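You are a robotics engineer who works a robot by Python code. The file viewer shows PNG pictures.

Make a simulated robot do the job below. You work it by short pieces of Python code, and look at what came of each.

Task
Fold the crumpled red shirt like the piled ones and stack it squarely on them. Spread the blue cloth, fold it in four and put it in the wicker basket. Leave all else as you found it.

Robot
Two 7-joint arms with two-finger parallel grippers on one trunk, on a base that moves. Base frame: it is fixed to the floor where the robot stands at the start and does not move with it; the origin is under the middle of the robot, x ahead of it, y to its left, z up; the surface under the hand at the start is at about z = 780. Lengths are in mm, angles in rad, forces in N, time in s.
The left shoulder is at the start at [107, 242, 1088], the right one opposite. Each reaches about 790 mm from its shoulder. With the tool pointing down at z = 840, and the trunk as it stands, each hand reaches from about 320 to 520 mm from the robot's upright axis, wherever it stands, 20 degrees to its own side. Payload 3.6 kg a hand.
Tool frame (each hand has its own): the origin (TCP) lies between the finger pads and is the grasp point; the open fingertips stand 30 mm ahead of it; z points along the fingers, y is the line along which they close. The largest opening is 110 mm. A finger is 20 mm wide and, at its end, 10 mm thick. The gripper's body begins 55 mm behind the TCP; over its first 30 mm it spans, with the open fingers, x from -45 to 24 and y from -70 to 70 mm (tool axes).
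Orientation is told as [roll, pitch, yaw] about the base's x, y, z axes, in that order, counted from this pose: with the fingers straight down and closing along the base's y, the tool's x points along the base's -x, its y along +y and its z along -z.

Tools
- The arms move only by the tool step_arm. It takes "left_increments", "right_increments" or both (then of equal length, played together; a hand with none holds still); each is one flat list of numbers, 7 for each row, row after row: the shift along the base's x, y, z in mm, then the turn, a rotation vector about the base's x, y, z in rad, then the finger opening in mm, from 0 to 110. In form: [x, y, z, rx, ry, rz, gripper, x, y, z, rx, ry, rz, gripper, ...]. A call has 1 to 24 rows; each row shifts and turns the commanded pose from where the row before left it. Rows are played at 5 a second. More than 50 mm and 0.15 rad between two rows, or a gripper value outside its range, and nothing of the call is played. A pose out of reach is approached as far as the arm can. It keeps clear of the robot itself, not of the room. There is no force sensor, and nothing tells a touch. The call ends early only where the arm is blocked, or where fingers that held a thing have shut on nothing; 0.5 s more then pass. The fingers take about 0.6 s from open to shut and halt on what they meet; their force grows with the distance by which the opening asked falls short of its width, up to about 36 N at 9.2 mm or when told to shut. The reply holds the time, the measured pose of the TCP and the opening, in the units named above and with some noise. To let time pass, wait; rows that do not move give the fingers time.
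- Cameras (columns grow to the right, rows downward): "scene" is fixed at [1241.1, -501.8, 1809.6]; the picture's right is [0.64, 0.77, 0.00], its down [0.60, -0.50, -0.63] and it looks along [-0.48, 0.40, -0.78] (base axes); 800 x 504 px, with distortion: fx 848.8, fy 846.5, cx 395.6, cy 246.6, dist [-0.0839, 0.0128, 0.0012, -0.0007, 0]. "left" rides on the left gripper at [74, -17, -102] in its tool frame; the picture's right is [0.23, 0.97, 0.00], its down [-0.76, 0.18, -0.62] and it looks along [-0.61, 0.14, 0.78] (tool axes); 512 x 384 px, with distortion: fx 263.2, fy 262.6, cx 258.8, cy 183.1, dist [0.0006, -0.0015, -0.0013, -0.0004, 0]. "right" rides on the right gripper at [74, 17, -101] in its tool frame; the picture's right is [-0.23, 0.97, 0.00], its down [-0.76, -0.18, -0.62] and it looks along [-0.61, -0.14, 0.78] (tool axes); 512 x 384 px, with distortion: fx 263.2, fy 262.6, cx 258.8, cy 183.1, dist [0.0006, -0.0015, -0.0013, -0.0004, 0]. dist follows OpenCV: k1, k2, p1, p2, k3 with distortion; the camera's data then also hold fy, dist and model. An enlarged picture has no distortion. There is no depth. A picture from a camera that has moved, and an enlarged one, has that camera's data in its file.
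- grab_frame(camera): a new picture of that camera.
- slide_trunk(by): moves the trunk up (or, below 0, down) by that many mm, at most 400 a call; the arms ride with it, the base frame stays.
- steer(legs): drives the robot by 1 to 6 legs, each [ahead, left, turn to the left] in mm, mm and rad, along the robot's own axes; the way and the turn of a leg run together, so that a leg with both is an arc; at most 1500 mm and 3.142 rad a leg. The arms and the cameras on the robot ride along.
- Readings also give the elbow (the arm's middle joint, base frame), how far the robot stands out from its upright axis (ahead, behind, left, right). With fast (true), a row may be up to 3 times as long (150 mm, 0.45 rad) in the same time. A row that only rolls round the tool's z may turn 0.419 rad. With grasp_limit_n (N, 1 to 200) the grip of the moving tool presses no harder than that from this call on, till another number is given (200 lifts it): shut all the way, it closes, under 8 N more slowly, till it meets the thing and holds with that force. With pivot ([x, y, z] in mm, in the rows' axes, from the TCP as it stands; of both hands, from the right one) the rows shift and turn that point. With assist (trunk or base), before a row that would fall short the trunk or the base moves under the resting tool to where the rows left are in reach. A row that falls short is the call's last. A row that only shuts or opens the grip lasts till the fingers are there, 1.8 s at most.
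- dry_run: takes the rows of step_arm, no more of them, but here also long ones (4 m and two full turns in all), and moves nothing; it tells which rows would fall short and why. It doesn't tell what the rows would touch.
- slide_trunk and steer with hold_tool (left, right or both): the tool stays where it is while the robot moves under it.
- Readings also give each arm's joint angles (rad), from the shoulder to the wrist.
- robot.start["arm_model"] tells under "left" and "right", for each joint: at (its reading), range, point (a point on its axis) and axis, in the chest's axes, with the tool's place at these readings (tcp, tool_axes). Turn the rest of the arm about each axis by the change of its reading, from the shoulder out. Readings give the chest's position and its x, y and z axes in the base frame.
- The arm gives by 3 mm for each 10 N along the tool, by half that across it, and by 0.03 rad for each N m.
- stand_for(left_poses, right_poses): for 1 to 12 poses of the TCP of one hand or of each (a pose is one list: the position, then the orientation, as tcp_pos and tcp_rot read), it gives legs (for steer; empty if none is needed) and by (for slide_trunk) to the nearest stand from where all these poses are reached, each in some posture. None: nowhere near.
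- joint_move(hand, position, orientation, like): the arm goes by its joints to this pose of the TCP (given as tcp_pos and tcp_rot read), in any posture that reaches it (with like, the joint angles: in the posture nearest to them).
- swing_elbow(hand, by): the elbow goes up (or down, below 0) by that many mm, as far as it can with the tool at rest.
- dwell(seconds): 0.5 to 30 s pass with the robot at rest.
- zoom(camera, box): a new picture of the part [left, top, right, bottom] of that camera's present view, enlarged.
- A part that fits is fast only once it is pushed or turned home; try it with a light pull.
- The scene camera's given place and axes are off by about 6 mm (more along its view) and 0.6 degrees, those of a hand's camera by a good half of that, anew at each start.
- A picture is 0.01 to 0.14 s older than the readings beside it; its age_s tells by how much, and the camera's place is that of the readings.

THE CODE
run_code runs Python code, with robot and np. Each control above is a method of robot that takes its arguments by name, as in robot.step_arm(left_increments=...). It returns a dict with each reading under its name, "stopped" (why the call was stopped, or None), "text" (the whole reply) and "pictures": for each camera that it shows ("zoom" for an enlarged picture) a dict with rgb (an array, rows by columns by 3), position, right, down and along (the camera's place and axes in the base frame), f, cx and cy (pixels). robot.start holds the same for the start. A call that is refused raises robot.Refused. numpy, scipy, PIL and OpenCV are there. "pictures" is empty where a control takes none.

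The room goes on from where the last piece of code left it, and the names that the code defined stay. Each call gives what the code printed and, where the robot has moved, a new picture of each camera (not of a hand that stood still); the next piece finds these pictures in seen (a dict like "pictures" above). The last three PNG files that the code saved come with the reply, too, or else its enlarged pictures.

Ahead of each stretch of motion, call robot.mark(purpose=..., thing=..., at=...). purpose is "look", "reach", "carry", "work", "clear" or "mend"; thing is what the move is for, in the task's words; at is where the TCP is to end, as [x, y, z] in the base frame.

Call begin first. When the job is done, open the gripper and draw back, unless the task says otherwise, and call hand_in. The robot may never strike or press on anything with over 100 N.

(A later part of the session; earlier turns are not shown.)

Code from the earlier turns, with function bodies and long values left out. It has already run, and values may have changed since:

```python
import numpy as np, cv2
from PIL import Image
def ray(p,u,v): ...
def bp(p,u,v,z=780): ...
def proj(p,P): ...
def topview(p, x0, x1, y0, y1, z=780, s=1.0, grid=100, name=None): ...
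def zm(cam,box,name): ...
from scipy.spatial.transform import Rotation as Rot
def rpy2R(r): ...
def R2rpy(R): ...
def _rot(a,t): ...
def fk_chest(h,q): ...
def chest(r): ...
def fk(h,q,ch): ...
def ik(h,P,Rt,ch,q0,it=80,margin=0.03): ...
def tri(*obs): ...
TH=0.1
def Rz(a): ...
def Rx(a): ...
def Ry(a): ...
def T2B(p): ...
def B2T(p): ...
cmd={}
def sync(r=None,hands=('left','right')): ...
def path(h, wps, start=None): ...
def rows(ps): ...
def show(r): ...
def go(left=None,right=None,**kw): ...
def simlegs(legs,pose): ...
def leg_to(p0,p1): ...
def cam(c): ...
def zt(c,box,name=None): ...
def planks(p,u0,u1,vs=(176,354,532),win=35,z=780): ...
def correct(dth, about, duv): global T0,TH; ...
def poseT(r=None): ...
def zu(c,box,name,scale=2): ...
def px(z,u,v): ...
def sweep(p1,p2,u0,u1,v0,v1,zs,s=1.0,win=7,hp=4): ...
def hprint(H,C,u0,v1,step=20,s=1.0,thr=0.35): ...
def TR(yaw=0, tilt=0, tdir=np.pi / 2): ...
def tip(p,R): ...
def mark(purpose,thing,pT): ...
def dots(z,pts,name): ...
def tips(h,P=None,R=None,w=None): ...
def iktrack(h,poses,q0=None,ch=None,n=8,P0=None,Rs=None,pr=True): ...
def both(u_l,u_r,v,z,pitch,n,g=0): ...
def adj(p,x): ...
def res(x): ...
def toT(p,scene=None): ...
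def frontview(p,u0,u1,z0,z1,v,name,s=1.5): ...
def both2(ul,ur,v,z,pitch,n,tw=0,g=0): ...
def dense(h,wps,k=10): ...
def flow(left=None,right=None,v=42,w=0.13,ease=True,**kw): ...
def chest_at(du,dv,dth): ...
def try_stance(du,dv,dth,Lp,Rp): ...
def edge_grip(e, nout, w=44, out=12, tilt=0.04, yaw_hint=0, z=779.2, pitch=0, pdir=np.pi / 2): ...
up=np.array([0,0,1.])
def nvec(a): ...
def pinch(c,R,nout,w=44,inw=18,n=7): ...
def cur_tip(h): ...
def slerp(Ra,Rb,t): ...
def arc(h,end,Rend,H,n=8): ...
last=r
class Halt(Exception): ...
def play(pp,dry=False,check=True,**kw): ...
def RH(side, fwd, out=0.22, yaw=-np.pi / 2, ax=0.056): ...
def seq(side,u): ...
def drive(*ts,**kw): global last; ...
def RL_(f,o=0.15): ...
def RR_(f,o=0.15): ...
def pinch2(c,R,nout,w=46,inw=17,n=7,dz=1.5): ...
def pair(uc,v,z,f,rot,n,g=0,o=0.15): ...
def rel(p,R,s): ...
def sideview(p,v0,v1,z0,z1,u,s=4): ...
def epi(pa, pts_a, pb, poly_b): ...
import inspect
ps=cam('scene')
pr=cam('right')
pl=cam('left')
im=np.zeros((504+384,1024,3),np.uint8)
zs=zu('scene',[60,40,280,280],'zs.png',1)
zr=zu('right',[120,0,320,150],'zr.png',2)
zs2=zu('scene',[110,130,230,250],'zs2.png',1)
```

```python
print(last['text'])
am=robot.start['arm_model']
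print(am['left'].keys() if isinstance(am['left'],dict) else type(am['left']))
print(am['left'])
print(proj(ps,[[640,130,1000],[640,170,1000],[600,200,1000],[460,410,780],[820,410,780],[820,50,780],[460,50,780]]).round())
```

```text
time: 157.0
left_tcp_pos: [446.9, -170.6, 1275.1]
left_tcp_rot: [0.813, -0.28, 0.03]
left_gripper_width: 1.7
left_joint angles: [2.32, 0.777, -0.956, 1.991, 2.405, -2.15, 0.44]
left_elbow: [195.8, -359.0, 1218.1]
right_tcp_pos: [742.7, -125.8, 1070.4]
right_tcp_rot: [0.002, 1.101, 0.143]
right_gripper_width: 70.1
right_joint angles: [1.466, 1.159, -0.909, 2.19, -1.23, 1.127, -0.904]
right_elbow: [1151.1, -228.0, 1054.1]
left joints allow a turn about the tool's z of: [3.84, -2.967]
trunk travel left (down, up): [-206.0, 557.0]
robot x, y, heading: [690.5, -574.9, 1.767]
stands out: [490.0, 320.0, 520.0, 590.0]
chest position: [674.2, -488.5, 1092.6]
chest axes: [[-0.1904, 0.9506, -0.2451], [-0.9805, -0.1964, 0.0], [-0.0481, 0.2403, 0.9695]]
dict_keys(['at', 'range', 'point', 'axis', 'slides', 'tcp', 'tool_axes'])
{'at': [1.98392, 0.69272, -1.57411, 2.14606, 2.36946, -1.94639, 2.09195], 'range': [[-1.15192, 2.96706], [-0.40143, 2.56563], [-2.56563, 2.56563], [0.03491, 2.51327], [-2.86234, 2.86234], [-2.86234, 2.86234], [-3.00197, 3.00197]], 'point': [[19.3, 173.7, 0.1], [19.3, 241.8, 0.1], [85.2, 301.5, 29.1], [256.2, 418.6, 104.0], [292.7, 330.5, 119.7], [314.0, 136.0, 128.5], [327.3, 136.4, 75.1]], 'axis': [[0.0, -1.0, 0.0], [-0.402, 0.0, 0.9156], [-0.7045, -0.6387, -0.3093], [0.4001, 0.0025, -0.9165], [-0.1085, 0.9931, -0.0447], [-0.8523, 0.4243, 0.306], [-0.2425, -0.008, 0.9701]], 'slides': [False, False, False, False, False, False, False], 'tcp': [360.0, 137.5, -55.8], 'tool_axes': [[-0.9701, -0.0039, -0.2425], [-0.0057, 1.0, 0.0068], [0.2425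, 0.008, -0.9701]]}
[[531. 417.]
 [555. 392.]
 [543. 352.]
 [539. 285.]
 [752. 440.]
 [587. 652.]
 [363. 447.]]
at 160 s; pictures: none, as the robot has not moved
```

```python
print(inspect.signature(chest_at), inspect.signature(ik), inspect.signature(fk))
RL0=cmd['left'][1].copy()
offC=np.array([-62.5,-139,-306.])
def rightR(head,tilt):
    # fingers lean by tilt toward heading 'head', camera on top (toward heading)
    return TR(head-np.pi-np.pi/2,tilt,head)
print(np.allclose(rightR(np.pi,1.1),cmd['right'][1],atol=1e-3))
pT=poseT(); du=640-pT[0]; dv=-290-pT[1]; dth=np.pi/2-pT[2]
for phi in (45,60,75):
  for tipL in ([620,290,1300],[560,290,1300]):
    f=np.radians(phi); tipL=np.array(tipL,float)
    RL=Rz(f)@RL0; C=tipL+Rz(f)@offC; hd=np.radians(41)+f
    for tilt in (1.0,):
        RR=rightR(hd,tilt); d=Rz(-TH)@RR[:,2]
        print('phi',phi,'tipL',tipL,'C',C.round())
        try_stance(du,dv,dth,[(tip(tipL,RL),RL)],[(tip(C-80*d+up*15,RR),RR),(tip(C+25*d+up*15,RR),RR)])
```

```text
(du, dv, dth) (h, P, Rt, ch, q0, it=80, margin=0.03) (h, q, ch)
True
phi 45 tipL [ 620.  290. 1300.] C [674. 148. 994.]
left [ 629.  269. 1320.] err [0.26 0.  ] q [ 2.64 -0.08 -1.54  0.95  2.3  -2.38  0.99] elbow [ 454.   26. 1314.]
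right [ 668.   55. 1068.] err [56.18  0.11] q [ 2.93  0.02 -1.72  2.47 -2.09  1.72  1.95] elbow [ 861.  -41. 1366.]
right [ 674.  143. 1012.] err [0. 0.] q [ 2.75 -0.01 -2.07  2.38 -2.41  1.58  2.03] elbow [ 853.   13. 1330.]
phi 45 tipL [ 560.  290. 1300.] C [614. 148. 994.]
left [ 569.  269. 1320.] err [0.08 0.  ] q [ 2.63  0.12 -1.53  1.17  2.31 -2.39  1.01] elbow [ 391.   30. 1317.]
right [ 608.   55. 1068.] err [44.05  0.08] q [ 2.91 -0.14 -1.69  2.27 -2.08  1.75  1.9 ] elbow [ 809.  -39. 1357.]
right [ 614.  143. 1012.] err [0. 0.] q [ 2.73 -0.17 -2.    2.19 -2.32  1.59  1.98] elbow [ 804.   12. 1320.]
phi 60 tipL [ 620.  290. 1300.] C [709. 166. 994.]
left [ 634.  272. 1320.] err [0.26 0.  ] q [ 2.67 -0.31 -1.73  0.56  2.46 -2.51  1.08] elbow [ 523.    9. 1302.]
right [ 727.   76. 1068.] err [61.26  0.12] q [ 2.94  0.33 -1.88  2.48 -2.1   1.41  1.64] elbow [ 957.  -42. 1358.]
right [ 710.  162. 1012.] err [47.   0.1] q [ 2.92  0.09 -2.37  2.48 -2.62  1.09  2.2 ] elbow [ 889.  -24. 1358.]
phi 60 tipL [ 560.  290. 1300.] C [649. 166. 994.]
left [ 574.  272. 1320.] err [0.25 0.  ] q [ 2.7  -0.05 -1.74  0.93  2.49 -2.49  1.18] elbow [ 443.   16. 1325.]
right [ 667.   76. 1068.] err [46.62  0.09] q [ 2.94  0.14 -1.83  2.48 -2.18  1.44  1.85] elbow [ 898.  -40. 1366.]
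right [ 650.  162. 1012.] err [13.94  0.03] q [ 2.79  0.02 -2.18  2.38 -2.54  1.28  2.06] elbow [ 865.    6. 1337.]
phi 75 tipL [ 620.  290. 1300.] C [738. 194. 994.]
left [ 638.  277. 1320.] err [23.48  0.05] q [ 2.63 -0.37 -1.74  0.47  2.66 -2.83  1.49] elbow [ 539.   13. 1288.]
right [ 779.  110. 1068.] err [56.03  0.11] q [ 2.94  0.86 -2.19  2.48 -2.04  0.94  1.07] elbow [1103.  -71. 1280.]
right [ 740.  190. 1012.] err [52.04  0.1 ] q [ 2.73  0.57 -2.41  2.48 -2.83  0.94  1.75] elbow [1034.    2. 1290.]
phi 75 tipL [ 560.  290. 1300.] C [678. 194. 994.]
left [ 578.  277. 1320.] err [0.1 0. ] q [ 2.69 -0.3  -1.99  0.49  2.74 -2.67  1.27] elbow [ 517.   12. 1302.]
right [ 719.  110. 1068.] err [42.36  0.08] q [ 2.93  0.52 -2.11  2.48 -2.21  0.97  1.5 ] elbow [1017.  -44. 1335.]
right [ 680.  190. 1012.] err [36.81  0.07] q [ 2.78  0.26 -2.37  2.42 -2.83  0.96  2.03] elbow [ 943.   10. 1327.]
at 160 s; pictures: none, as the robot has not moved
```

```python
rng={h:np.array(am[h]['range']) for h in ('left','right')}
def stance_track(h,du,dv,dth,poses,n=5):
    ch=chest_at(du,dv,dth); x,y,th=last['robot x, y, heading']; b=np.array([x,y,0])
    P0=b+Rz(TH)@[du,dv,0]+Rz(dth)@(cmd[h][0]-b); Rs=Rz(dth)@cmd[h][1]
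    out=[]; q=None
    for P,R in poses:
        ok,q=iktrack(h,[(P,R)],q0=q,ch=ch,P0=P0,Rs=Rs,n=n,pr=False); P0,Rs=P,R
        out.append((bool(ok),round(float(np.min(np.minimum(q-rng[h][:,0],rng[h][:,1]-q))),2),q.round(2)))
    return out
import time; t0=time.time()
for phi in (30,45,60):
  for tipL in ([500,300,1300],[560,320,1300],[500,360,1300]):
    f=np.radians(phi); tipL=np.array(tipL,float)
    RL=Rz(f)@RL0; C=tipL+Rz(f)@offC; hd=np.radians(41)+f
    L=stance_track('left',du,dv,dth,[(tip(tipL,RL),RL)])
    s=f'phi {phi} tipL {tipL} C {C.round()} L {L[0][:2]}'
    for tilt in (0.7,0.9):
        RR=rightR(hd,tilt); d=Rz(-TH)@RR[:,2]
        Rr=stance_track('right',du,dv,dth,[(tip(C-70*d+up*25,RR),RR),(tip(C+25*d+up*30,RR),RR)])
        s+=f' | {tilt} {Rr[0][:2]} {Rr[1][:2]}'
    print(s)
print(time.time()-t0)
```

```text
phi 30 tipL [ 500.  300. 1300.] C [515. 148. 994.] L (True, 0.49) | 0.7 (False, 0.03) (True, 0.08) | 0.9 (False, 0.03) (False, 0.03)
phi 30 tipL [ 560.  320. 1300.] C [575. 168. 994.] L (True, 0.5) | 0.7 (False, 0.21) (True, 0.29) | 0.9 (False, 0.12) (True, 0.19)
phi 30 tipL [ 500.  360. 1300.] C [515. 208. 994.] L (True, 0.6) | 0.7 (True, 0.04) (True, 0.1) | 0.9 (False, 0.03) (False, 0.03)
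phi 45 tipL [ 500.  300. 1300.] C [554. 158. 994.] L (True, 0.37) | 0.7 (True, 0.27) (True, 0.31) | 0.9 (False, 0.2) (True, 0.2)
phi 45 tipL [ 560.  320. 1300.] C [614. 178. 994.] L (True, 0.4) | 0.7 (True, 0.44) (True, 0.29) | 0.9 (False, 0.34) (True, 0.18)
phi 45 tipL [ 500.  360. 1300.] C [554. 218. 994.] L (True, 0.51) | 0.7 (True, 0.31) (True, 0.29) | 0.9 (True, 0.13) (True, 0.03)
phi 60 tipL [ 500.  300. 1300.] C [589. 176. 994.] L (True, 0.29) | 0.7 (True, 0.4) (True, 0.32) | 0.9 (False, 0.24) (True, 0.12)
phi 60 tipL [ 560.  320. 1300.] C [649. 196. 994.] L (True, 0.28) | 0.7 (True, 0.28) (True, 0.3) | 0.9 (False, 0.1) (True, 0.12)
phi 60 tipL [ 500.  360. 1300.] C [589. 236. 994.] L (True, 0.37) | 0.7 (True, 0.43) (True, 0.31) | 0.9 (True, 0.12) (True, 0.03)
0.6418521404266357
at 160 s; pictures: none, as the robot has not moved
```

```python
mark('carry','blue cloth',[540,325,1320])
flow(left=[(tip([100,160,1300],RL0),RL0,0)]) if False else None
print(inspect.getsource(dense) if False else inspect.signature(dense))
go(left=[(2,tip([100,165,1300],RL0),RL0,0)])
drive((640,-290,np.pi/2))
f=np.radians(55); RL=Rz(f)@RL0; tipL=np.array([545,345,1300.])
p0=cur_tip('left'); Ra=cmd['left'][1]
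pts=[]
for s in (0.08,0.22,0.4,0.58,0.74,0.87,0.96,1.0):
    R=slerp(Ra,RL,s); pts.append((1,tip(p0+(tipL-p0)*s,R),R,0))
print(p0, Rot.from_matrix(RL@Ra.T).magnitude())
try:
    go(left=[(2,tip(p0+(tipL-p0)*0.15,slerp(Ra,RL,0.15)),slerp(Ra,RL,0.15),0),(6,tip(p0+(tipL-p0)*0.88,slerp(Ra,RL,0.88)),slerp(Ra,RL,0.88),0),(2,tip(tipL,RL),RL,0)])
except Halt as e: print(e)
show(last) if False else None
print(last['left_gripper_width'],cur_tip('left'),tips('left'))
```

```text
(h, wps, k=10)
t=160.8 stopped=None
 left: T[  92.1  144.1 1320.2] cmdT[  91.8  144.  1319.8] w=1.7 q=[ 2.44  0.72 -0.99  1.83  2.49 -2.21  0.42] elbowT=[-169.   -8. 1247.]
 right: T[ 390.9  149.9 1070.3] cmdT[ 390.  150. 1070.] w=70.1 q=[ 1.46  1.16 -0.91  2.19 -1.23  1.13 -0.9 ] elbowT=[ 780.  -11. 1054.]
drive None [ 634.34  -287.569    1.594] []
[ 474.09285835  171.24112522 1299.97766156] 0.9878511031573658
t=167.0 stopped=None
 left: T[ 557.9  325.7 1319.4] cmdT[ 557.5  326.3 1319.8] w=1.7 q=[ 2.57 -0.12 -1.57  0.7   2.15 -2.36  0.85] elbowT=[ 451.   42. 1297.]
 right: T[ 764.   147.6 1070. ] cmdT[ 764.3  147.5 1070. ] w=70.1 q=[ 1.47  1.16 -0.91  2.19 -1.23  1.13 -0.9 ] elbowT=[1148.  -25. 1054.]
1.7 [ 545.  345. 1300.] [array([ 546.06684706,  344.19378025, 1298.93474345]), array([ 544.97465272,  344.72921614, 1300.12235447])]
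at 167 s; pictures: scene, right, left
```

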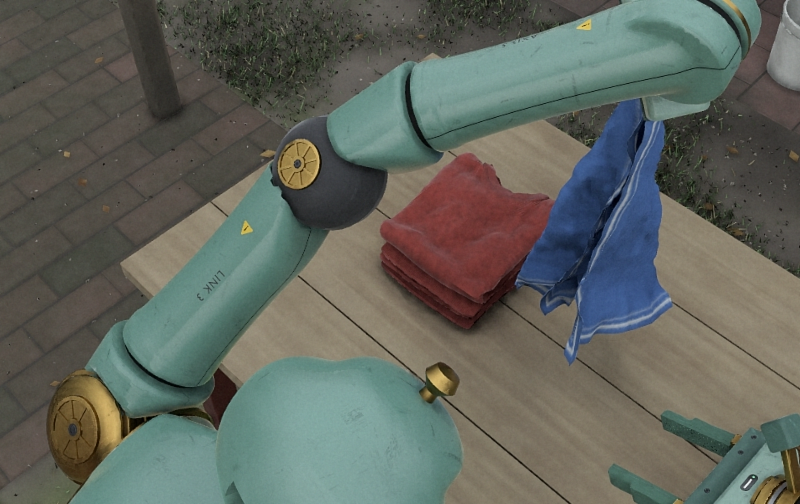

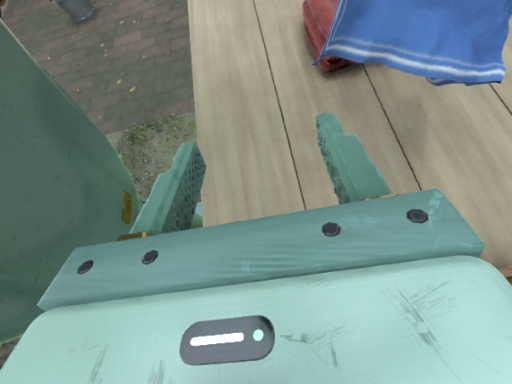

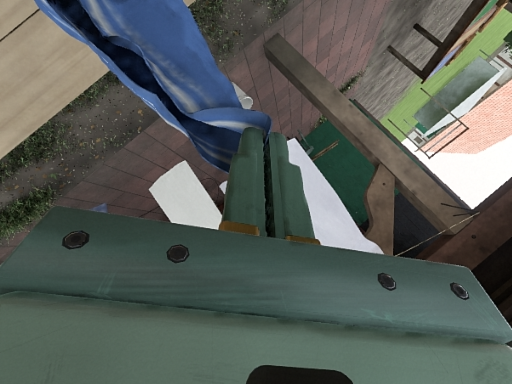

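```python
zs=zu('scene',[470,190,740,380],'zs.png',1)
zr=zu('right',[290,0,512,130],'zr.png',2)
pr=cam('right'); ps=cam('scene')
print(zs['rgb'].shape,zr['rgb'].shape)
try: print(planks(pr,450,650))
except Exception as e: print(e)
```

```text
(506, 800, 3) (384, 512, 3)
{176: (548, np.float64(171.0), np.float64(0.0231), 32, np.float64(455.0), np.float64(641.0)), 354: (548, np.float64(342.7), np.float64(0.0208), 32, np.float64(455.0), np.float64(641.0))}
at 170 s; pictures: zs.png, zr.png
```

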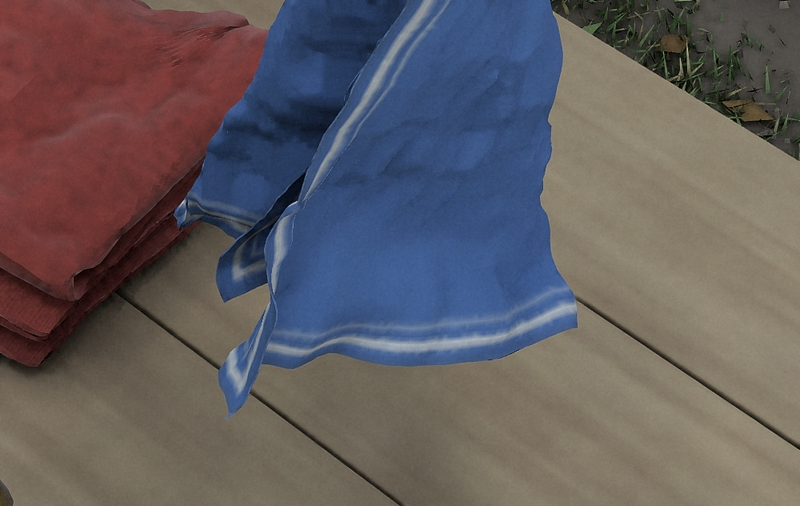

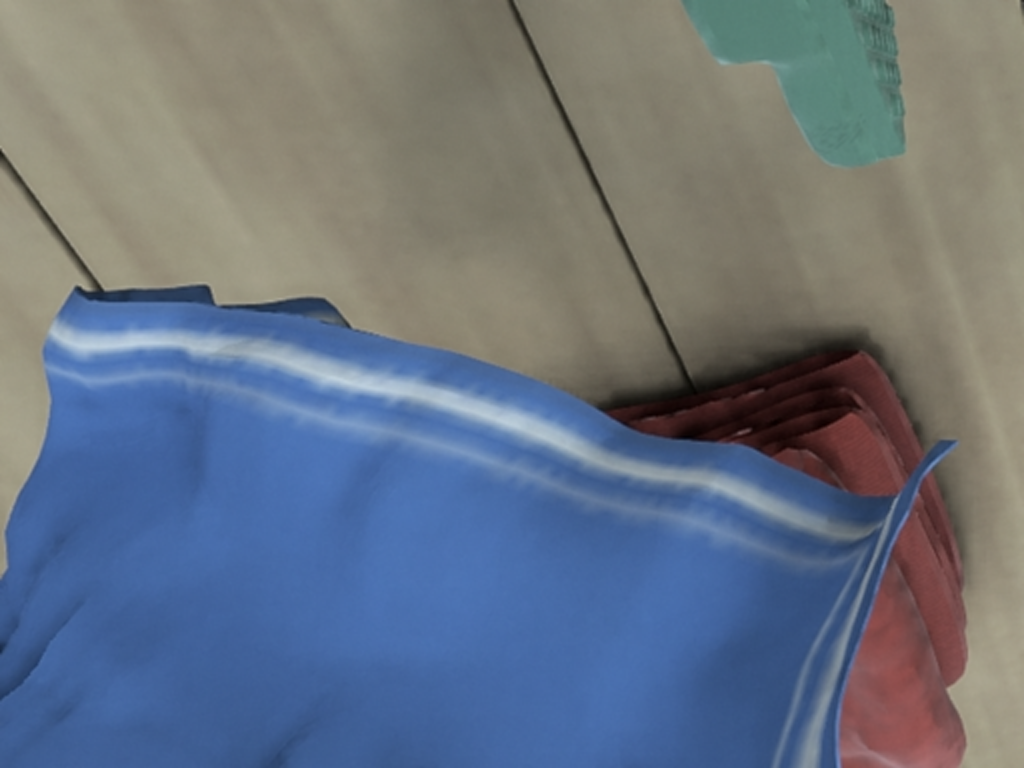

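```python
print(tri(px(zs,230,417),px(zr,957,441)))
print('fold end',tri(px(zs,577,327),px(zr,76,288)))
zt=zu('scene',[580,390,760,504],'zt.png',1)
P=np.array(last['right_tcp_pos']); R=rpy2R(last['right_tcp_rot']); w=last['right_gripper_width']
pts=[B2T(P+R@[x,s*y,30]) for s in (-1,1) for x in (-10,10) for y in (w/2,w/2+10)]
dots(zt,pts,'zt.png')
topview(pr,200,750,-50,450,s=1.6,grid=50,name='tv.png');
```

```text
(array([594.55604839, 205.62757499, 988.7480497 ]), [np.float64(4.0), np.float64(4.0)])
fold end (array([664.72002458, 372.50039709, 952.8572532 ]), [np.float64(4.4), np.float64(4.4)])
(dth, about, duv)
at 173 s; pictures: zt.png, tv.png
```

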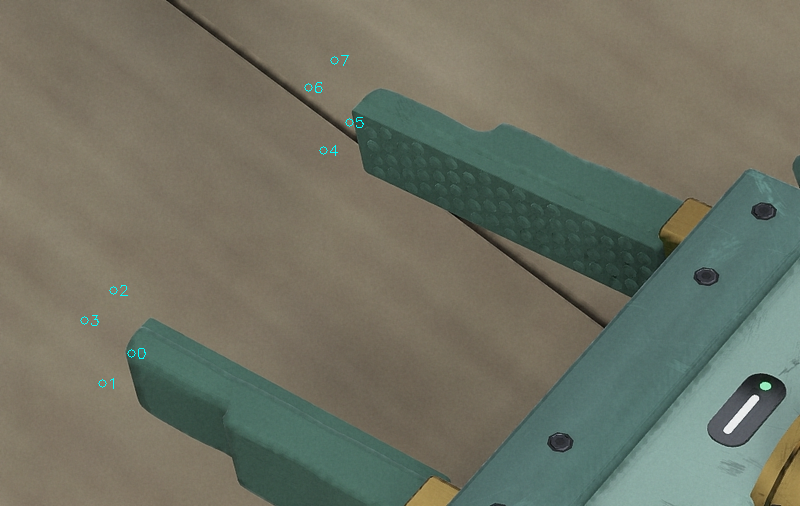

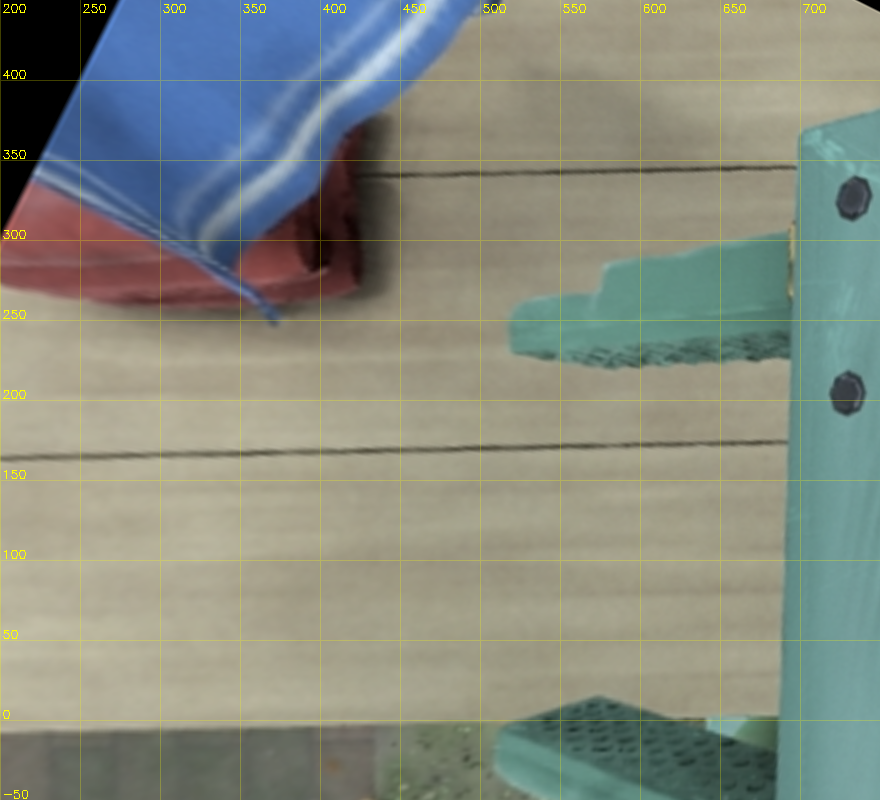

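```python
correct(-0.021,(548,171),(11,5.5))
zs=zu('scene',[470,190,740,380],'zs.png',1)
zr=zu('right',[290,0,512,130],'zr.png',2)
print(zs['position'],poseT(),cur_tip('left'),cur_tip('right'))
def epi(pa,ua,va,pb,curve):
    # point of view a matched against a polyline in view b
    best=None; c=np.array(curve,float)
    for i in range(len(c)-1):
        for t in np.linspace(0,1,21):
            q=c[i]+(c[i+1]-c[i])*t; X,e=tri(px(pa,ua,va),px(pb,*q))
            if best is None or e[0]<best[1]: best=(X.round(),e[0],q.round())
    return best
print('corner',tri(px(zs,230,417),px(zr,957,441)))
print('fold end',tri(px(zs,577,327),px(zr,76,288)))
low_r=[(940,441),(915,478),(890,497),(850,494),(750,447),(640,432),(590,402),(460,352),(300,316),(150,302),(76,288)]
for p in [(245,400),(262,364),(295,367),(330,352),(400,364),(500,358)]:
    print('low',p,epi(zs,*p,zr,low_r))
up_r=[(957,441),(925,470),(895,530),(860,615),(840,690),(835,768)]
for p in [(222,392),(219,372),(235,350),(255,330),(272,298),(265,250),(285,208)]:
    print('up',p,epi(zs,*p,zr,up_r))
```

```text
Traceback (most recent call last):
  File "code96", line 2, in <module>
    zs=zu('scene',[470,190,740,380],'zs.png',1)
  File "code13", line 7, in zu
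    z=zt(c,box); im=z['rgb'][::-1,::-1] if c!='scene' else z['rgb']
TypeError: 'dict' object is not callable
at 173 s; pictures: none, as the robot has not moved
```

```python
import linecache,re
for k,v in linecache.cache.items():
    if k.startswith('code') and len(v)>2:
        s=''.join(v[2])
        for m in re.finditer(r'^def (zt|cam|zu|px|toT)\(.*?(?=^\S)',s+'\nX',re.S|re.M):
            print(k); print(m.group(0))
print(poseT())
```

```text
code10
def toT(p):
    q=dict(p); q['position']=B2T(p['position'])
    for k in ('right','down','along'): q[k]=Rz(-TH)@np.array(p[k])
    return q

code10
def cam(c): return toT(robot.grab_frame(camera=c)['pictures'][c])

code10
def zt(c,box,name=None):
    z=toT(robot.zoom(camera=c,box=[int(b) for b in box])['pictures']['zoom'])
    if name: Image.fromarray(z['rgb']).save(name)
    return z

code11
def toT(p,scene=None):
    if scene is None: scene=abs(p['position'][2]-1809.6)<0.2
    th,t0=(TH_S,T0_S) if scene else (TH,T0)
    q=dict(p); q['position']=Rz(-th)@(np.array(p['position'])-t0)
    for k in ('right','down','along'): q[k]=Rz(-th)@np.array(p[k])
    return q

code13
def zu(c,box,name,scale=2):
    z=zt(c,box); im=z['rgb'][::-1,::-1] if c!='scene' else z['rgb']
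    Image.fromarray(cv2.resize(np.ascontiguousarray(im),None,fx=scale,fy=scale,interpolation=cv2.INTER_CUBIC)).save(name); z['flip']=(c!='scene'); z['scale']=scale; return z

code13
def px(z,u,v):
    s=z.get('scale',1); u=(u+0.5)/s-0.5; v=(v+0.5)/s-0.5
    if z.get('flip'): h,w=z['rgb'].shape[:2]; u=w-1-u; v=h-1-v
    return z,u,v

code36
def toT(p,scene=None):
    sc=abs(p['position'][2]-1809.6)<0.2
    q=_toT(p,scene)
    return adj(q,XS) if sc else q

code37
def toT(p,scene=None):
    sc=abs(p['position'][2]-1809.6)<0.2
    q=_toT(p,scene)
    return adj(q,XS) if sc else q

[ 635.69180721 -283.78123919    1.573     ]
at 173 s; pictures: none, as the robot has not moved
```

```python
def zt(c,box,name=None):
    z=toT(robot.zoom(camera=c,box=[int(b) for b in box])['pictures']['zoom'])
    if name: Image.fromarray(z['rgb']).save(name)
    return z
zs=zu('scene',[470,190,740,380],'zs.png',1)
zr=zu('right',[290,0,512,130],'zr.png',2)
print(zs['position'],poseT(),cur_tip('left'),cur_tip('right'))
print('epi' in globals())
def epim(pa,ua,va,pb,curve):
    best=None; c=np.array(curve,float)
    for i in range(len(c)-1):
        for t in np.linspace(0,1,21):
            q=c[i]+(c[i+1]-c[i])*t; X,e=tri(px(pa,ua,va),px(pb,*q))
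            if best is None or e[0]<best[1]: best=(X.round(),e[0],q.round())
    return best
print('corner',tri(px(zs,230,417),px(zr,957,441)))
print('fold end',tri(px(zs,577,327),px(zr,76,288)))
low_r=[(940,441),(915,478),(890,497),(850,494),(750,447),(640,432),(590,402),(460,352),(300,316),(150,302),(76,288)]
for p in [(245,400),(262,364),(295,367),(330,352),(400,364),(500,358)]:
    print('low',p,epim(zs,*p,zr,low_r))
up_r=[(957,441),(925,470),(895,530),(860,615),(840,690),(835,768)]
for p in [(222,392),(219,372),(235,350),(255,330),(272,298),(265,250),(285,208)]:
    print('up',p,epim(zs,*p,zr,up_r))
zs3=zu('scene',[530,270,630,370],'zs3.png',1)
```

```text
[ 829.87032467 -251.50571719 1796.86575029] [ 635.69180721 -283.78123919    1.573     ] [ 559.65439291  350.52462978 1300.        ] [ 747.99251389  150.01509465 1056.47241319]
True
corner (array([590.53835537, 213.26678363, 975.19367745]), [np.float64(4.0), np.float64(4.0)])
fold end (array([658.78226597, 400.52991832, 920.54062581]), [np.float64(1.2), np.float64(1.2)])
low (245, 400) (array([589., 226., 980.]), np.float64(0.1), array([894., 494.]))
low (262, 364) (array([569., 274., 935.]), np.float64(0.1), array([734., 445.]))
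low (295, 367) (array([584., 276., 944.]), np.float64(0.2), array([700., 440.]))
low (330, 352) (array([584., 309., 921.]), np.float64(0.2), array([590., 402.]))
low (400, 364) (array([614., 320., 931.]), np.float64(0.1), array([492., 364.]))
low (500, 358) (array([645., 354., 932.]), np.float64(0.0), array([285., 315.]))
up (222, 392) (array([578., 225., 975.]), np.float64(0.1), array([907., 506.]))
up (219, 372) (array([572., 231., 977.]), np.float64(0.1), array([892., 538.]))
up (235, 350) (array([574., 236., 992.]), np.float64(0.1), array([867., 598.]))
up (255, 330) (array([ 580.,  238., 1011.]), np.float64(0.0), array([845., 671.]))
up (272, 298) (array([ 582.,  241., 1032.]), np.float64(2.0), array([835., 768.]))
up (265, 250) (array([ 566.,  252., 1027.]), np.float64(10.0), array([835., 768.]))
up (285, 208) (array([ 564.,  260., 1033.]), np.float64(19.9), array([835., 768.]))
at 173 s; pictures: zs.png, zr.png, zs3.png
```

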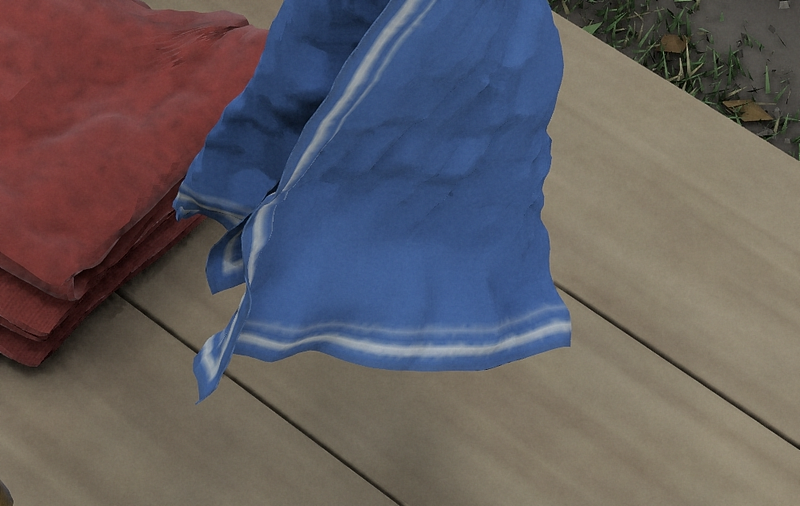

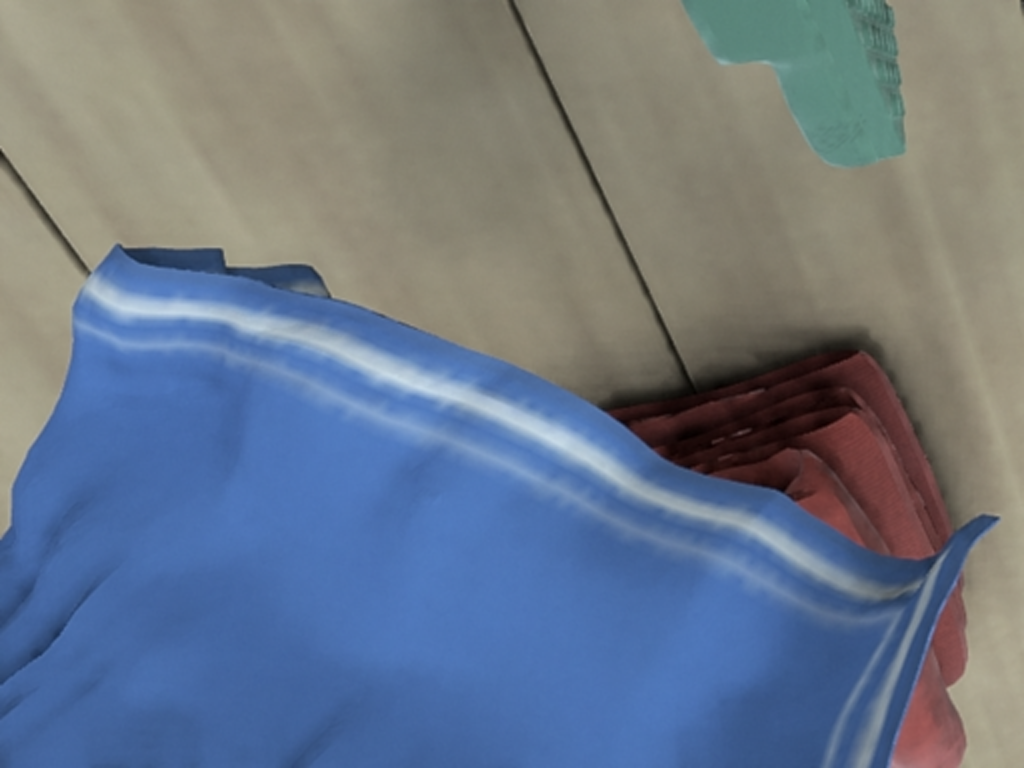

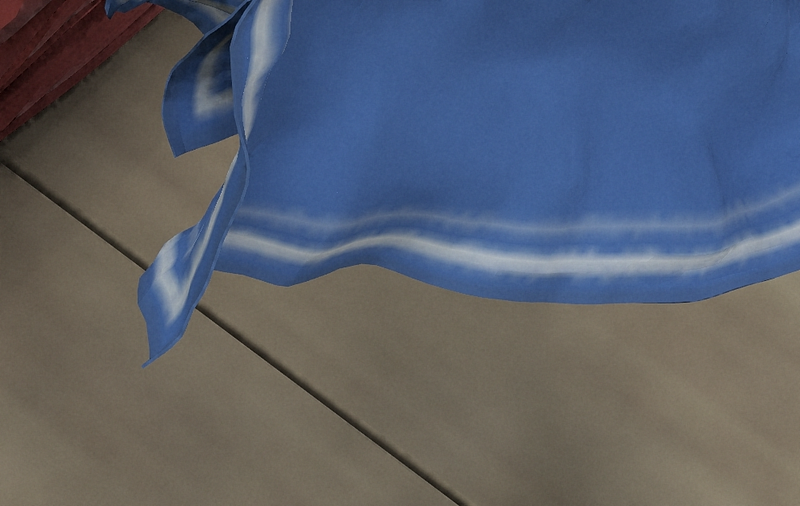

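```python
def bluemask(im):
    im=im.astype(int); return (im[...,2]>im[...,0]+25)&(im[...,2]>im[...,1]+15)
def corner_pair():
    a=zu('scene',[470,190,740,380],'zs.png',1); b=zu('right',[290,0,512,130],'zr.png',2)
    m=bluemask(a['rgb']); m[:,300:]=0; ys,xs=np.nonzero(m); i=np.argmax(ys-0.2*xs); pa=(xs[i],ys[i])
    m=bluemask(b['rgb'][::-1,::-1]); ys,xs=np.nonzero(m); i=np.argmax(xs-0.5*ys); pb=(2*xs[i]+0.5,2*ys[i]+0.5)
    return a,b,pa,pb,tri(px(a,*pa),px(b,*pb))
for k in range(6):
    r=robot.dwell(seconds=0.7)
    zs,zr,pa,pb,X=corner_pair(); print(r['time'],pa,pb,X[0].round(),X[1][0])
```

```text
173.9 (np.int64(204), np.int64(405)) (np.float64(984.5), np.float64(496.5)) [580. 208. 982.] 2.3
175.6 (np.int64(248), np.int64(433)) (np.float64(948.5), np.float64(440.5)) [602. 211. 982.] 1.5
176.8 (np.int64(263), np.int64(439)) (np.float64(940.5), np.float64(434.5)) [609. 211. 986.] 1.3
177.5 (np.int64(251), np.int64(435)) (np.float64(956.5), np.float64(448.5)) [605. 209. 987.] 1.3
178.2 (np.int64(235), np.int64(428)) (np.float64(970.5), np.float64(466.5)) [597. 207. 986.] 1.2
178.9 (np.int64(223), np.int64(419)) (np.float64(978.5), np.float64(482.5)) [591. 207. 986.] 1.5
at 179 s; pictures: scene, zs.png, zr.png
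```

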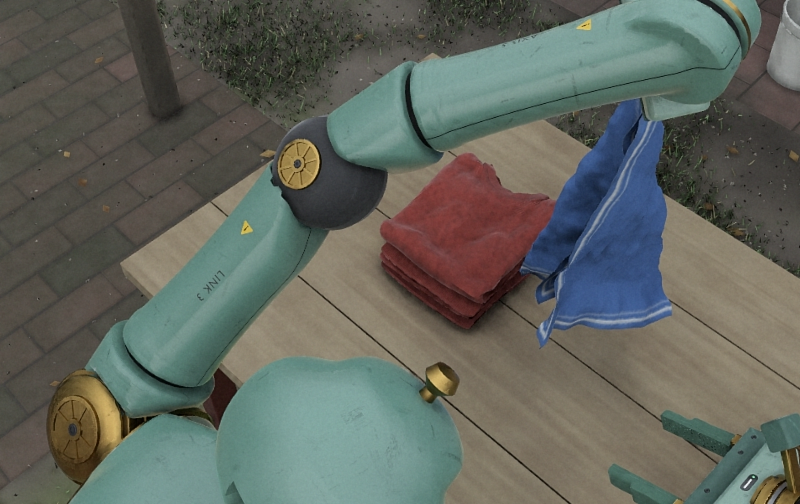

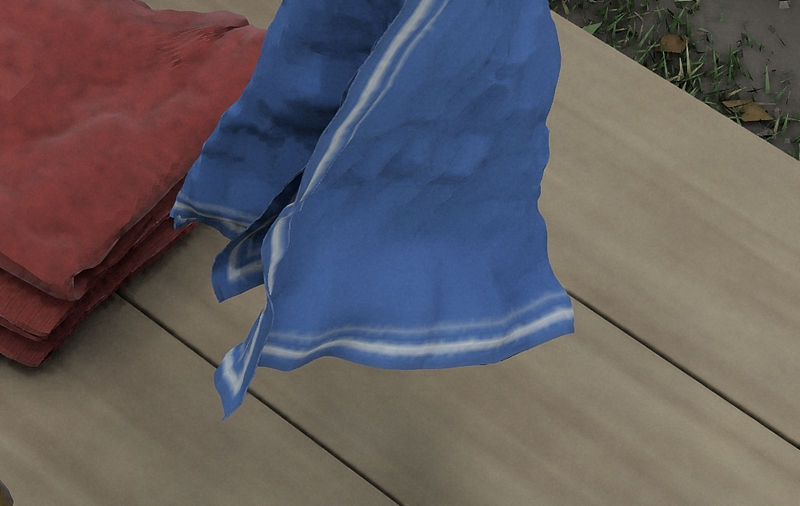

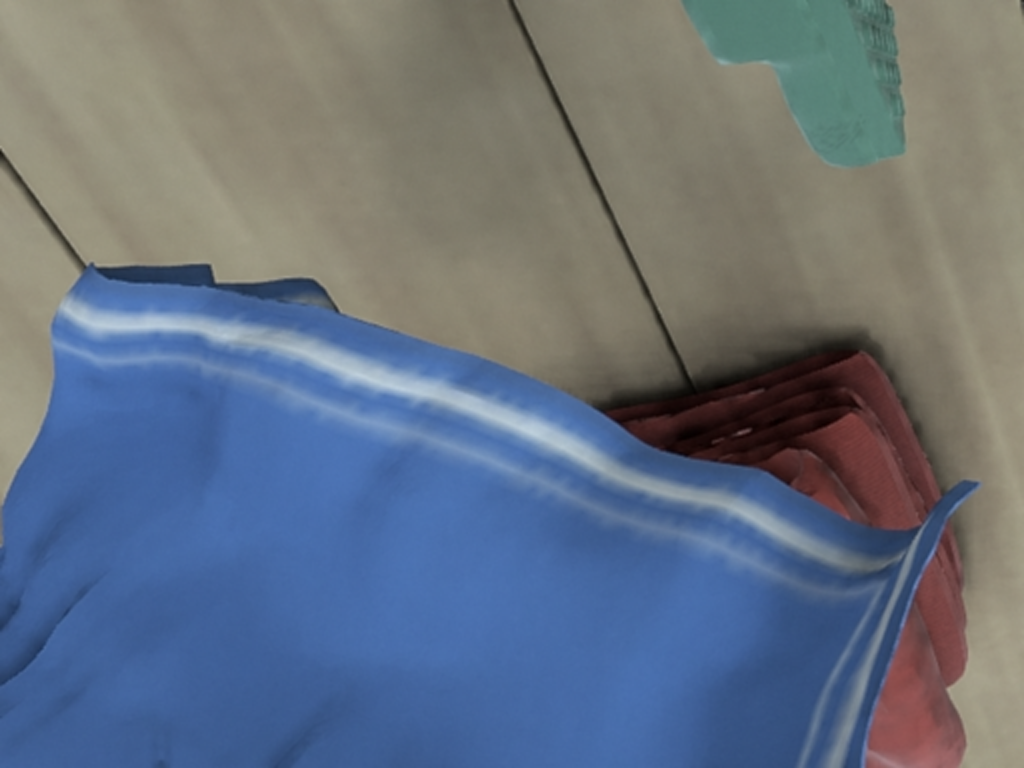

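```python
low_r=[(975,481),(955,484),(930,515),(912,531),(870,527),(820,500),(770,471),(660,452),(595,407),(480,357),(340,313),(200,288),(92,265)]
up_r=[(978,484),(955,510),(925,565),(895,630),(872,700),(866,768)]
for p in [(222,402),(216,385),(215,372),(232,352),(260,365),(290,369),(328,355),(400,367),(500,364)]:
    print('low',p,epim(zs,*p,zr,low_r))
for p in [(238,403),(250,383),(260,360),(270,330),(272,305),(265,270),(268,238)]:
    print('up',p,epim(zs,*p,zr,up_r))
```

```text
low (222, 402) (array([583., 217., 982.]), np.float64(0.0), array([936., 507.]))
low (216, 385) (array([575., 224., 979.]), np.float64(0.0), array([916., 527.]))
low (215, 372) (array([568., 233., 972.]), np.float64(0.0), array([885., 528.]))
low (232, 352) (array([555., 270., 933.]), np.float64(0.1), array([764., 470.]))
low (260, 365) (array([574., 263., 950.]), np.float64(0.2), array([764., 470.]))
low (290, 369) (array([587., 266., 957.]), np.float64(0.1), array([732., 464.]))
low (328, 355) (array([587., 301., 931.]), np.float64(0.0), array([608., 416.]))
low (400, 367) (array([616., 317., 933.]), np.float64(0.1), array([497., 364.]))
low (500, 364) (array([647., 352., 931.]), np.float64(0.2), array([291., 304.]))
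up (238, 403) (array([593., 214., 995.]), np.float64(0.1), array([944., 529.]))
up (250, 383) (array([ 593.,  219., 1005.]), np.float64(0.1), array([919., 578.]))
up (260, 360) (array([ 592.,  225., 1015.]), np.float64(0.1), array([893., 637.]))
up (270, 330) (array([ 591.,  230., 1031.]), np.float64(0.1), array([869., 731.]))
up (272, 305) (array([ 586.,  234., 1036.]), np.float64(2.8), array([866., 768.]))
up (265, 270) (array([ 574.,  242., 1033.]), np.float64(8.4), array([866., 768.]))
up (268, 238) (array([ 567.,  248., 1033.]), np.float64(14.6), array([866., 768.]))
at 179 s; pictures: none, as the robot has not moved
```

```python
RR=rightR(np.radians(110),0.88); dR=Rz(-TH)@RR[:,2]
G=np.array([588,237,988.])
pre=G-85*dR
print(pre, iktrack('right',[(tip(pre,RR),RR),(tip(G,RR),RR)]))
mark('reach','blue cloth',G-30*dR)
Rm=slerp(cmd['right'][1],RR,0.6)
try:
    flow(right=[(tip([660,160,1050],Rm),Rm,80),(tip(pre,RR),RR,80)])
except Halt as e: print(e)
```

```text
right [ 618.  154. 1061.] err [0.21 0.  ] q [ 2.13  0.29 -1.45  2.3  -2.73  1.98  1.02] elbow [ 940.  116. 1186.]
right [ 596.  215. 1007.] err [0.22 0.  ] q [ 2.01  0.26 -1.6   2.12 -2.83  1.77  1.04] elbow [ 931.  129. 1146.]
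[ 610.40669886  175.43810085 1042.15784726] (np.True_, array([ 2.00924473,  0.26248351, -1.60047018,  2.11987483, -2.83234   ,
        1.76556302,  1.03912269]))
Traceback (most recent call last):
  File "code101", line 8, in <module>
    flow(right=[(tip([660,160,1050],Rm),Rm,80),(tip(pre,RR),RR,80)])
    ~~~~^^^^^^^^^^^^^^^^^^^^^^^^^^^^^^^^^^^^^^^^^^^^^^^^^^^^^^^^^^^^
  File "code40", line 5, in flow
    D={h:dense(h,x) for h,x in (('left',left),('right',right)) if x}
         ~~~~~^^^^^
  File "code40", line 3, in dense
    return path(h,[(n*k,p,R,g) for n,p,R,g in wps])
                                   ^^^^^^^
ValueError: not enough values to unpack (expected 4, got 3)
at 179 s; pictures: none, as the robot has not moved
```

```python
d=go(right=[(6,tip([660,160,1050],Rm),Rm,80),(5,tip(pre,RR),RR,80),(4,tip(G,RR),RR,80)],dry=True)
print(d['text'] if isinstance(d,dict) else d)
if isinstance(d,dict) and 'every row' in d['text']:
    try:
        flow(right=[(1,tip([660,160,1050],Rm),Rm,80),(1,tip(pre,RR),RR,80)])
    except Halt as e: print(e)
```

```text
right rows 15 max step 28.6 0.118
DRY: every row is in reach
every row is in reach
t=181.6 stopped=None
 left: T[ 572.5  330.8 1319.4] cmdT[ 571.8  331.5 1319.8] w=1.7 q=[ 2.56 -0.11 -1.57  0.7   2.15 -2.36  0.85] elbowT=[ 458.   50. 1297.]
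 right: T[ 618.   153.6 1061.6] cmdT[ 618.3  153.7 1061.3] w=79.1 q=[ 2.19  0.3  -1.5   2.3  -2.66  1.89  1.09] elbowT=[ 941.  110. 1203.]
at 182 s; pictures: scene, right
```

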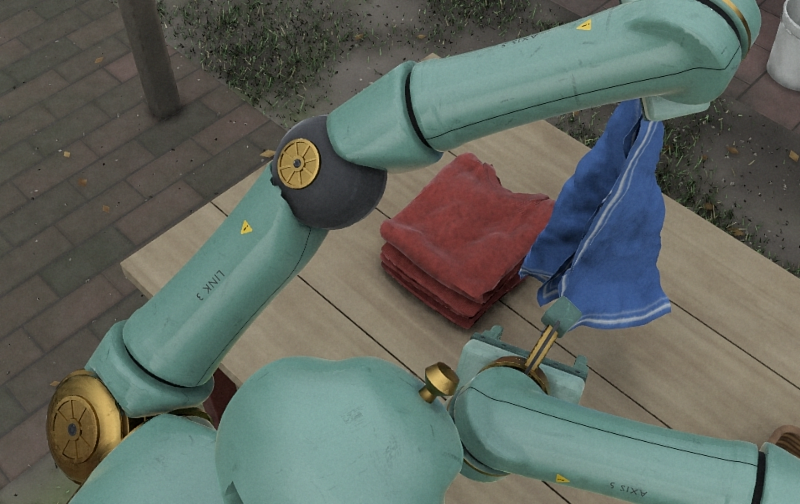

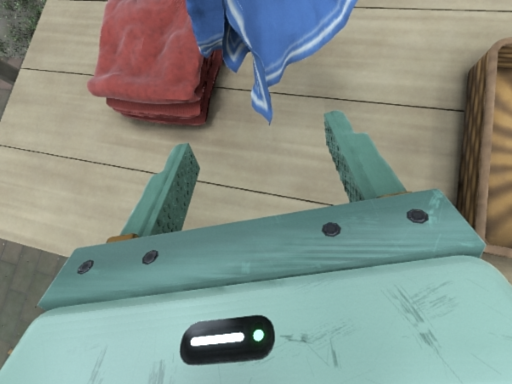

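```python
zr=zu('right',[170,0,370,150],'zr.png',2)
xh=Rz(-TH)@RR[:,0]; yh=Rz(-TH)@RR[:,1]
pts=[[595,208,986],G+10*xh,G-10*xh,G+10*xh-26*dR,G-10*xh-26*dR,[591,230,1031],[574,263,950]]
dots(zr,pts,'zr.png')
pr=cam('right'); print(planks(pr,480,760))
topview(pr,380,950,0,560,s=1.5,grid=50,name='tv.png');
```

```text
{176: (566, np.float64(180.8), np.float64(-0.0003), 28, np.float64(485.0), np.float64(647.0)), 354: (630, np.float64(350.5), np.float64(-0.0006), 39, np.float64(485.0), np.float64(749.0))}
at 182 s; pictures: zr.png, tv.png
```

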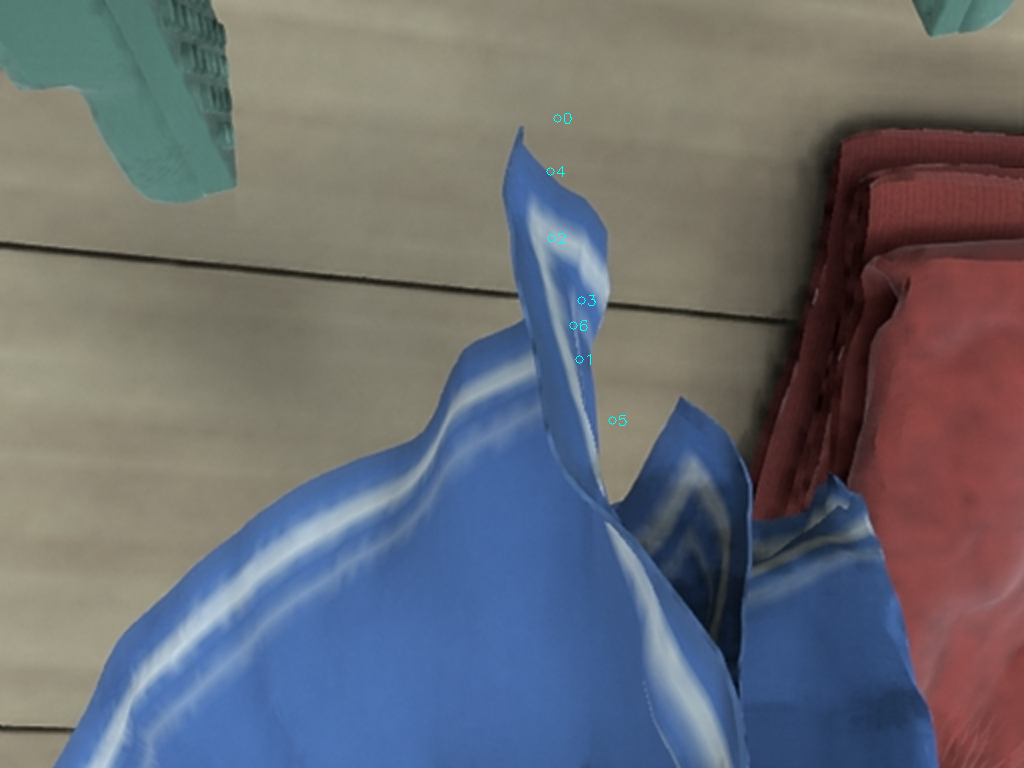

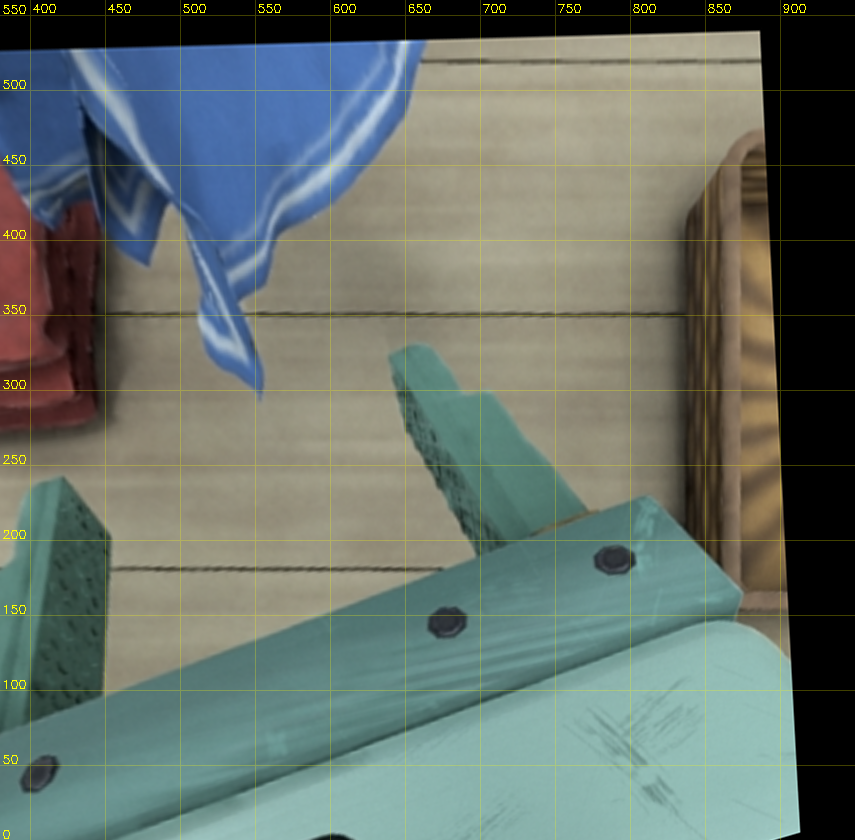

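```python
G2=G+2*dR+np.array([2,0,0])
try:
    go(right=[(2,tip(G2-25*dR,RR),RR,76),(2,tip(G2,RR),RR,66),(4,None,None,0),(1,None,None,0)])
except Halt as e: print(e)
```

```text
t=184.9 stopped=None
 left: T[ 572.1  331.1 1319.4] cmdT[ 571.8  331.5 1319.8] w=1.7 q=[ 2.57 -0.12 -1.57  0.69  2.15 -2.37  0.85] elbowT=[ 459.   49. 1296.]
 right: T[ 596.5  216.8 1006.1] cmdT[ 597.4  216.7 1005.8] w=1.8 q=[ 2.13  0.26 -1.7   2.12 -2.72  1.64  1.17] elbowT=[ 929.  121. 1178.]
at 185 s; pictures: scene, right
```

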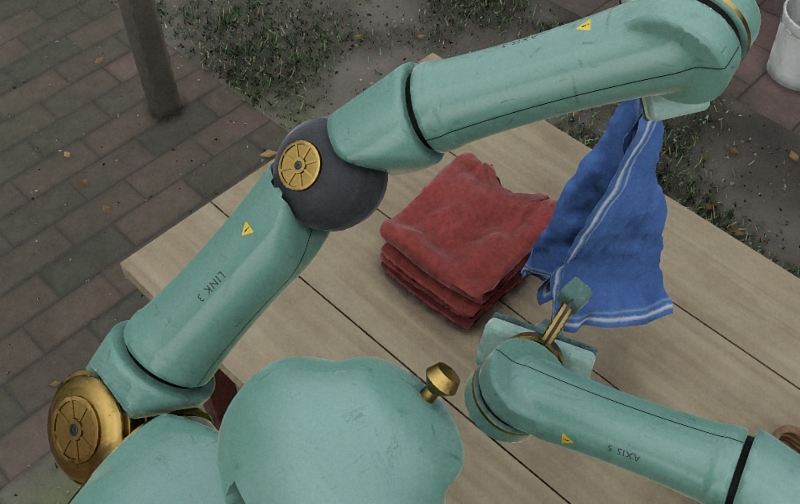

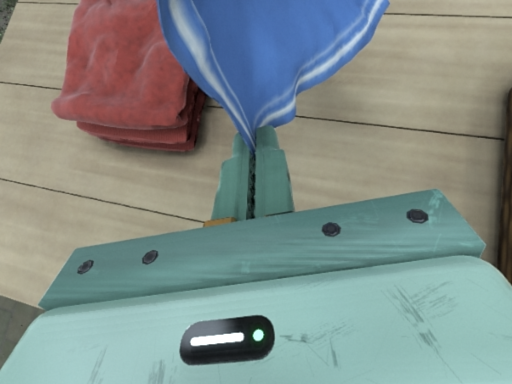

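```python
L0,Rt0=cur_tip('left'),cur_tip('right'); RLa,RRa=cmd['left'][1],cmd['right'][1]
h0=Rt0-L0; m0=(L0+Rt0)/2; print(np.linalg.norm(h0))
Rend=TR(-np.pi/2,0.85,np.pi/2)
m1=np.array([645,395,1215.]); e0=h0/np.linalg.norm(h0); e1=np.array([1,0,0.])
om=np.arccos(e0@e1)
Lw=[];Rw=[]
for t in np.linspace(0,1,9)[1:]:
    e=(np.sin((1-t)*om)*e0+np.sin(t*om)*e1)/np.sin(om)
    ln=np.linalg.norm(h0)*(1-t)+324*t-14*np.sin(np.pi*t)
    m=m0+(m1-m0)*t+up*12*np.sin(np.pi*t)
    Rl=slerp(RLa,Rend,t); Rr=slerp(RRa,Rend,t)
    Lw.append((1,tip(m-e*ln/2,Rl),Rl,0)); Rw.append((1,tip(m+e*ln/2,Rr),Rr,0))
    print((m-e*ln/2).round(),(m+e*ln/2).round())
iktrack('left',[(w[1],w[2]) for w in Lw[1::2]]); iktrack('right',[(w[1],w[2]) for w in Rw[1::2]])
d=flow(left=Lw,right=Rw,v=30,w=0.11,dry=True)
```

```text
334.0523616703006
[ 539.  360. 1305.] [ 628.  254. 1009.]
[ 521.  368. 1305.] [ 664.  271. 1034.]
[ 506.  375. 1301.] [ 696.  289. 1062.]
[ 494.  381. 1291.] [ 726.  309. 1091.]
[ 485.  385. 1277.] [ 752.  329. 1121.]
[ 480.  389. 1260.] [ 775.  351. 1152.]
[ 479.  392. 1238.] [ 793.  373. 1183.]
[ 483.  395. 1215.] [ 807.  395. 1215.]
left [ 530.  347. 1325.] err [0.12 0.  ] q [ 2.53  0.07 -1.48  0.89  2.02 -2.25  0.59] elbow [ 401.   62. 1292.]
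left [ 500.  359. 1311.] err [0.11 0.  ] q [ 2.46  0.24 -1.4   1.08  1.93 -2.15  0.36] elbow [ 348.   72. 1274.]
left [ 483.  367. 1279.] err [0.11 0.  ] q [ 2.35  0.38 -1.33  1.26  1.86 -2.05  0.14] elbow [ 306.   81. 1245.]
left [ 483.  372. 1235.] err [0.1 0. ] q [ 2.23  0.47 -1.28  1.4   1.8  -1.93 -0.07] elbow [ 279.   89. 1211.]
right [ 670.  250. 1054.] err [0. 0.] q [ 2.29  0.48 -1.72  2.11 -2.46  1.51  0.67] elbow [ 995.   87. 1213.]
right [ 730.  288. 1112.] err [0.2 0. ] q [ 2.44  0.59 -1.77  1.97 -2.23  1.45  0.09] elbow [1028.   53. 1241.]
right [ 777.  329. 1172.] err [0.2 0. ] q [ 2.55  0.6  -1.84  1.73 -2.08  1.44 -0.49] elbow [1030.   34. 1264.]
right [ 807.  372. 1235.] err [0.26 0.  ] q [ 2.62  0.51 -1.89  1.42 -1.98  1.45 -1.06] elbow [1005.   32. 1285.]
left rows 14 max step 14.7 0.067
right rows 14 max step 29.0 0.106
DRY: every row is in reach
at 185 s; pictures: scene
```

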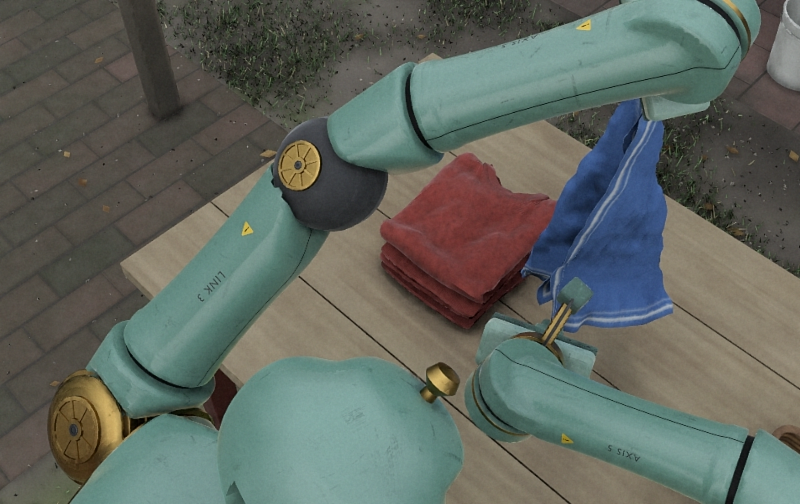

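```python
mark('work','blue cloth',[807,372,1235])
try:
    flow(left=Lw,right=Rw,v=28,w=0.10)
except Halt as e: print(e)
```

```text
t=188.4 stopped=None
 left: T[ 484.2  372.3 1234.5] cmdT[ 483.   372.5 1234.8] w=1.7 q=[ 2.22  0.46 -1.27  1.4   1.8  -1.94 -0.06] elbowT=[ 280.   90. 1210.]
 right: T[ 806.4  373.  1235.1] cmdT[ 807.   372.5 1234.8] w=1.8 q=[ 2.62  0.5  -1.89  1.42 -1.98  1.45 -1.06] elbowT=[1004.   32. 1286.]
at 188 s; pictures: scene, right, left
```

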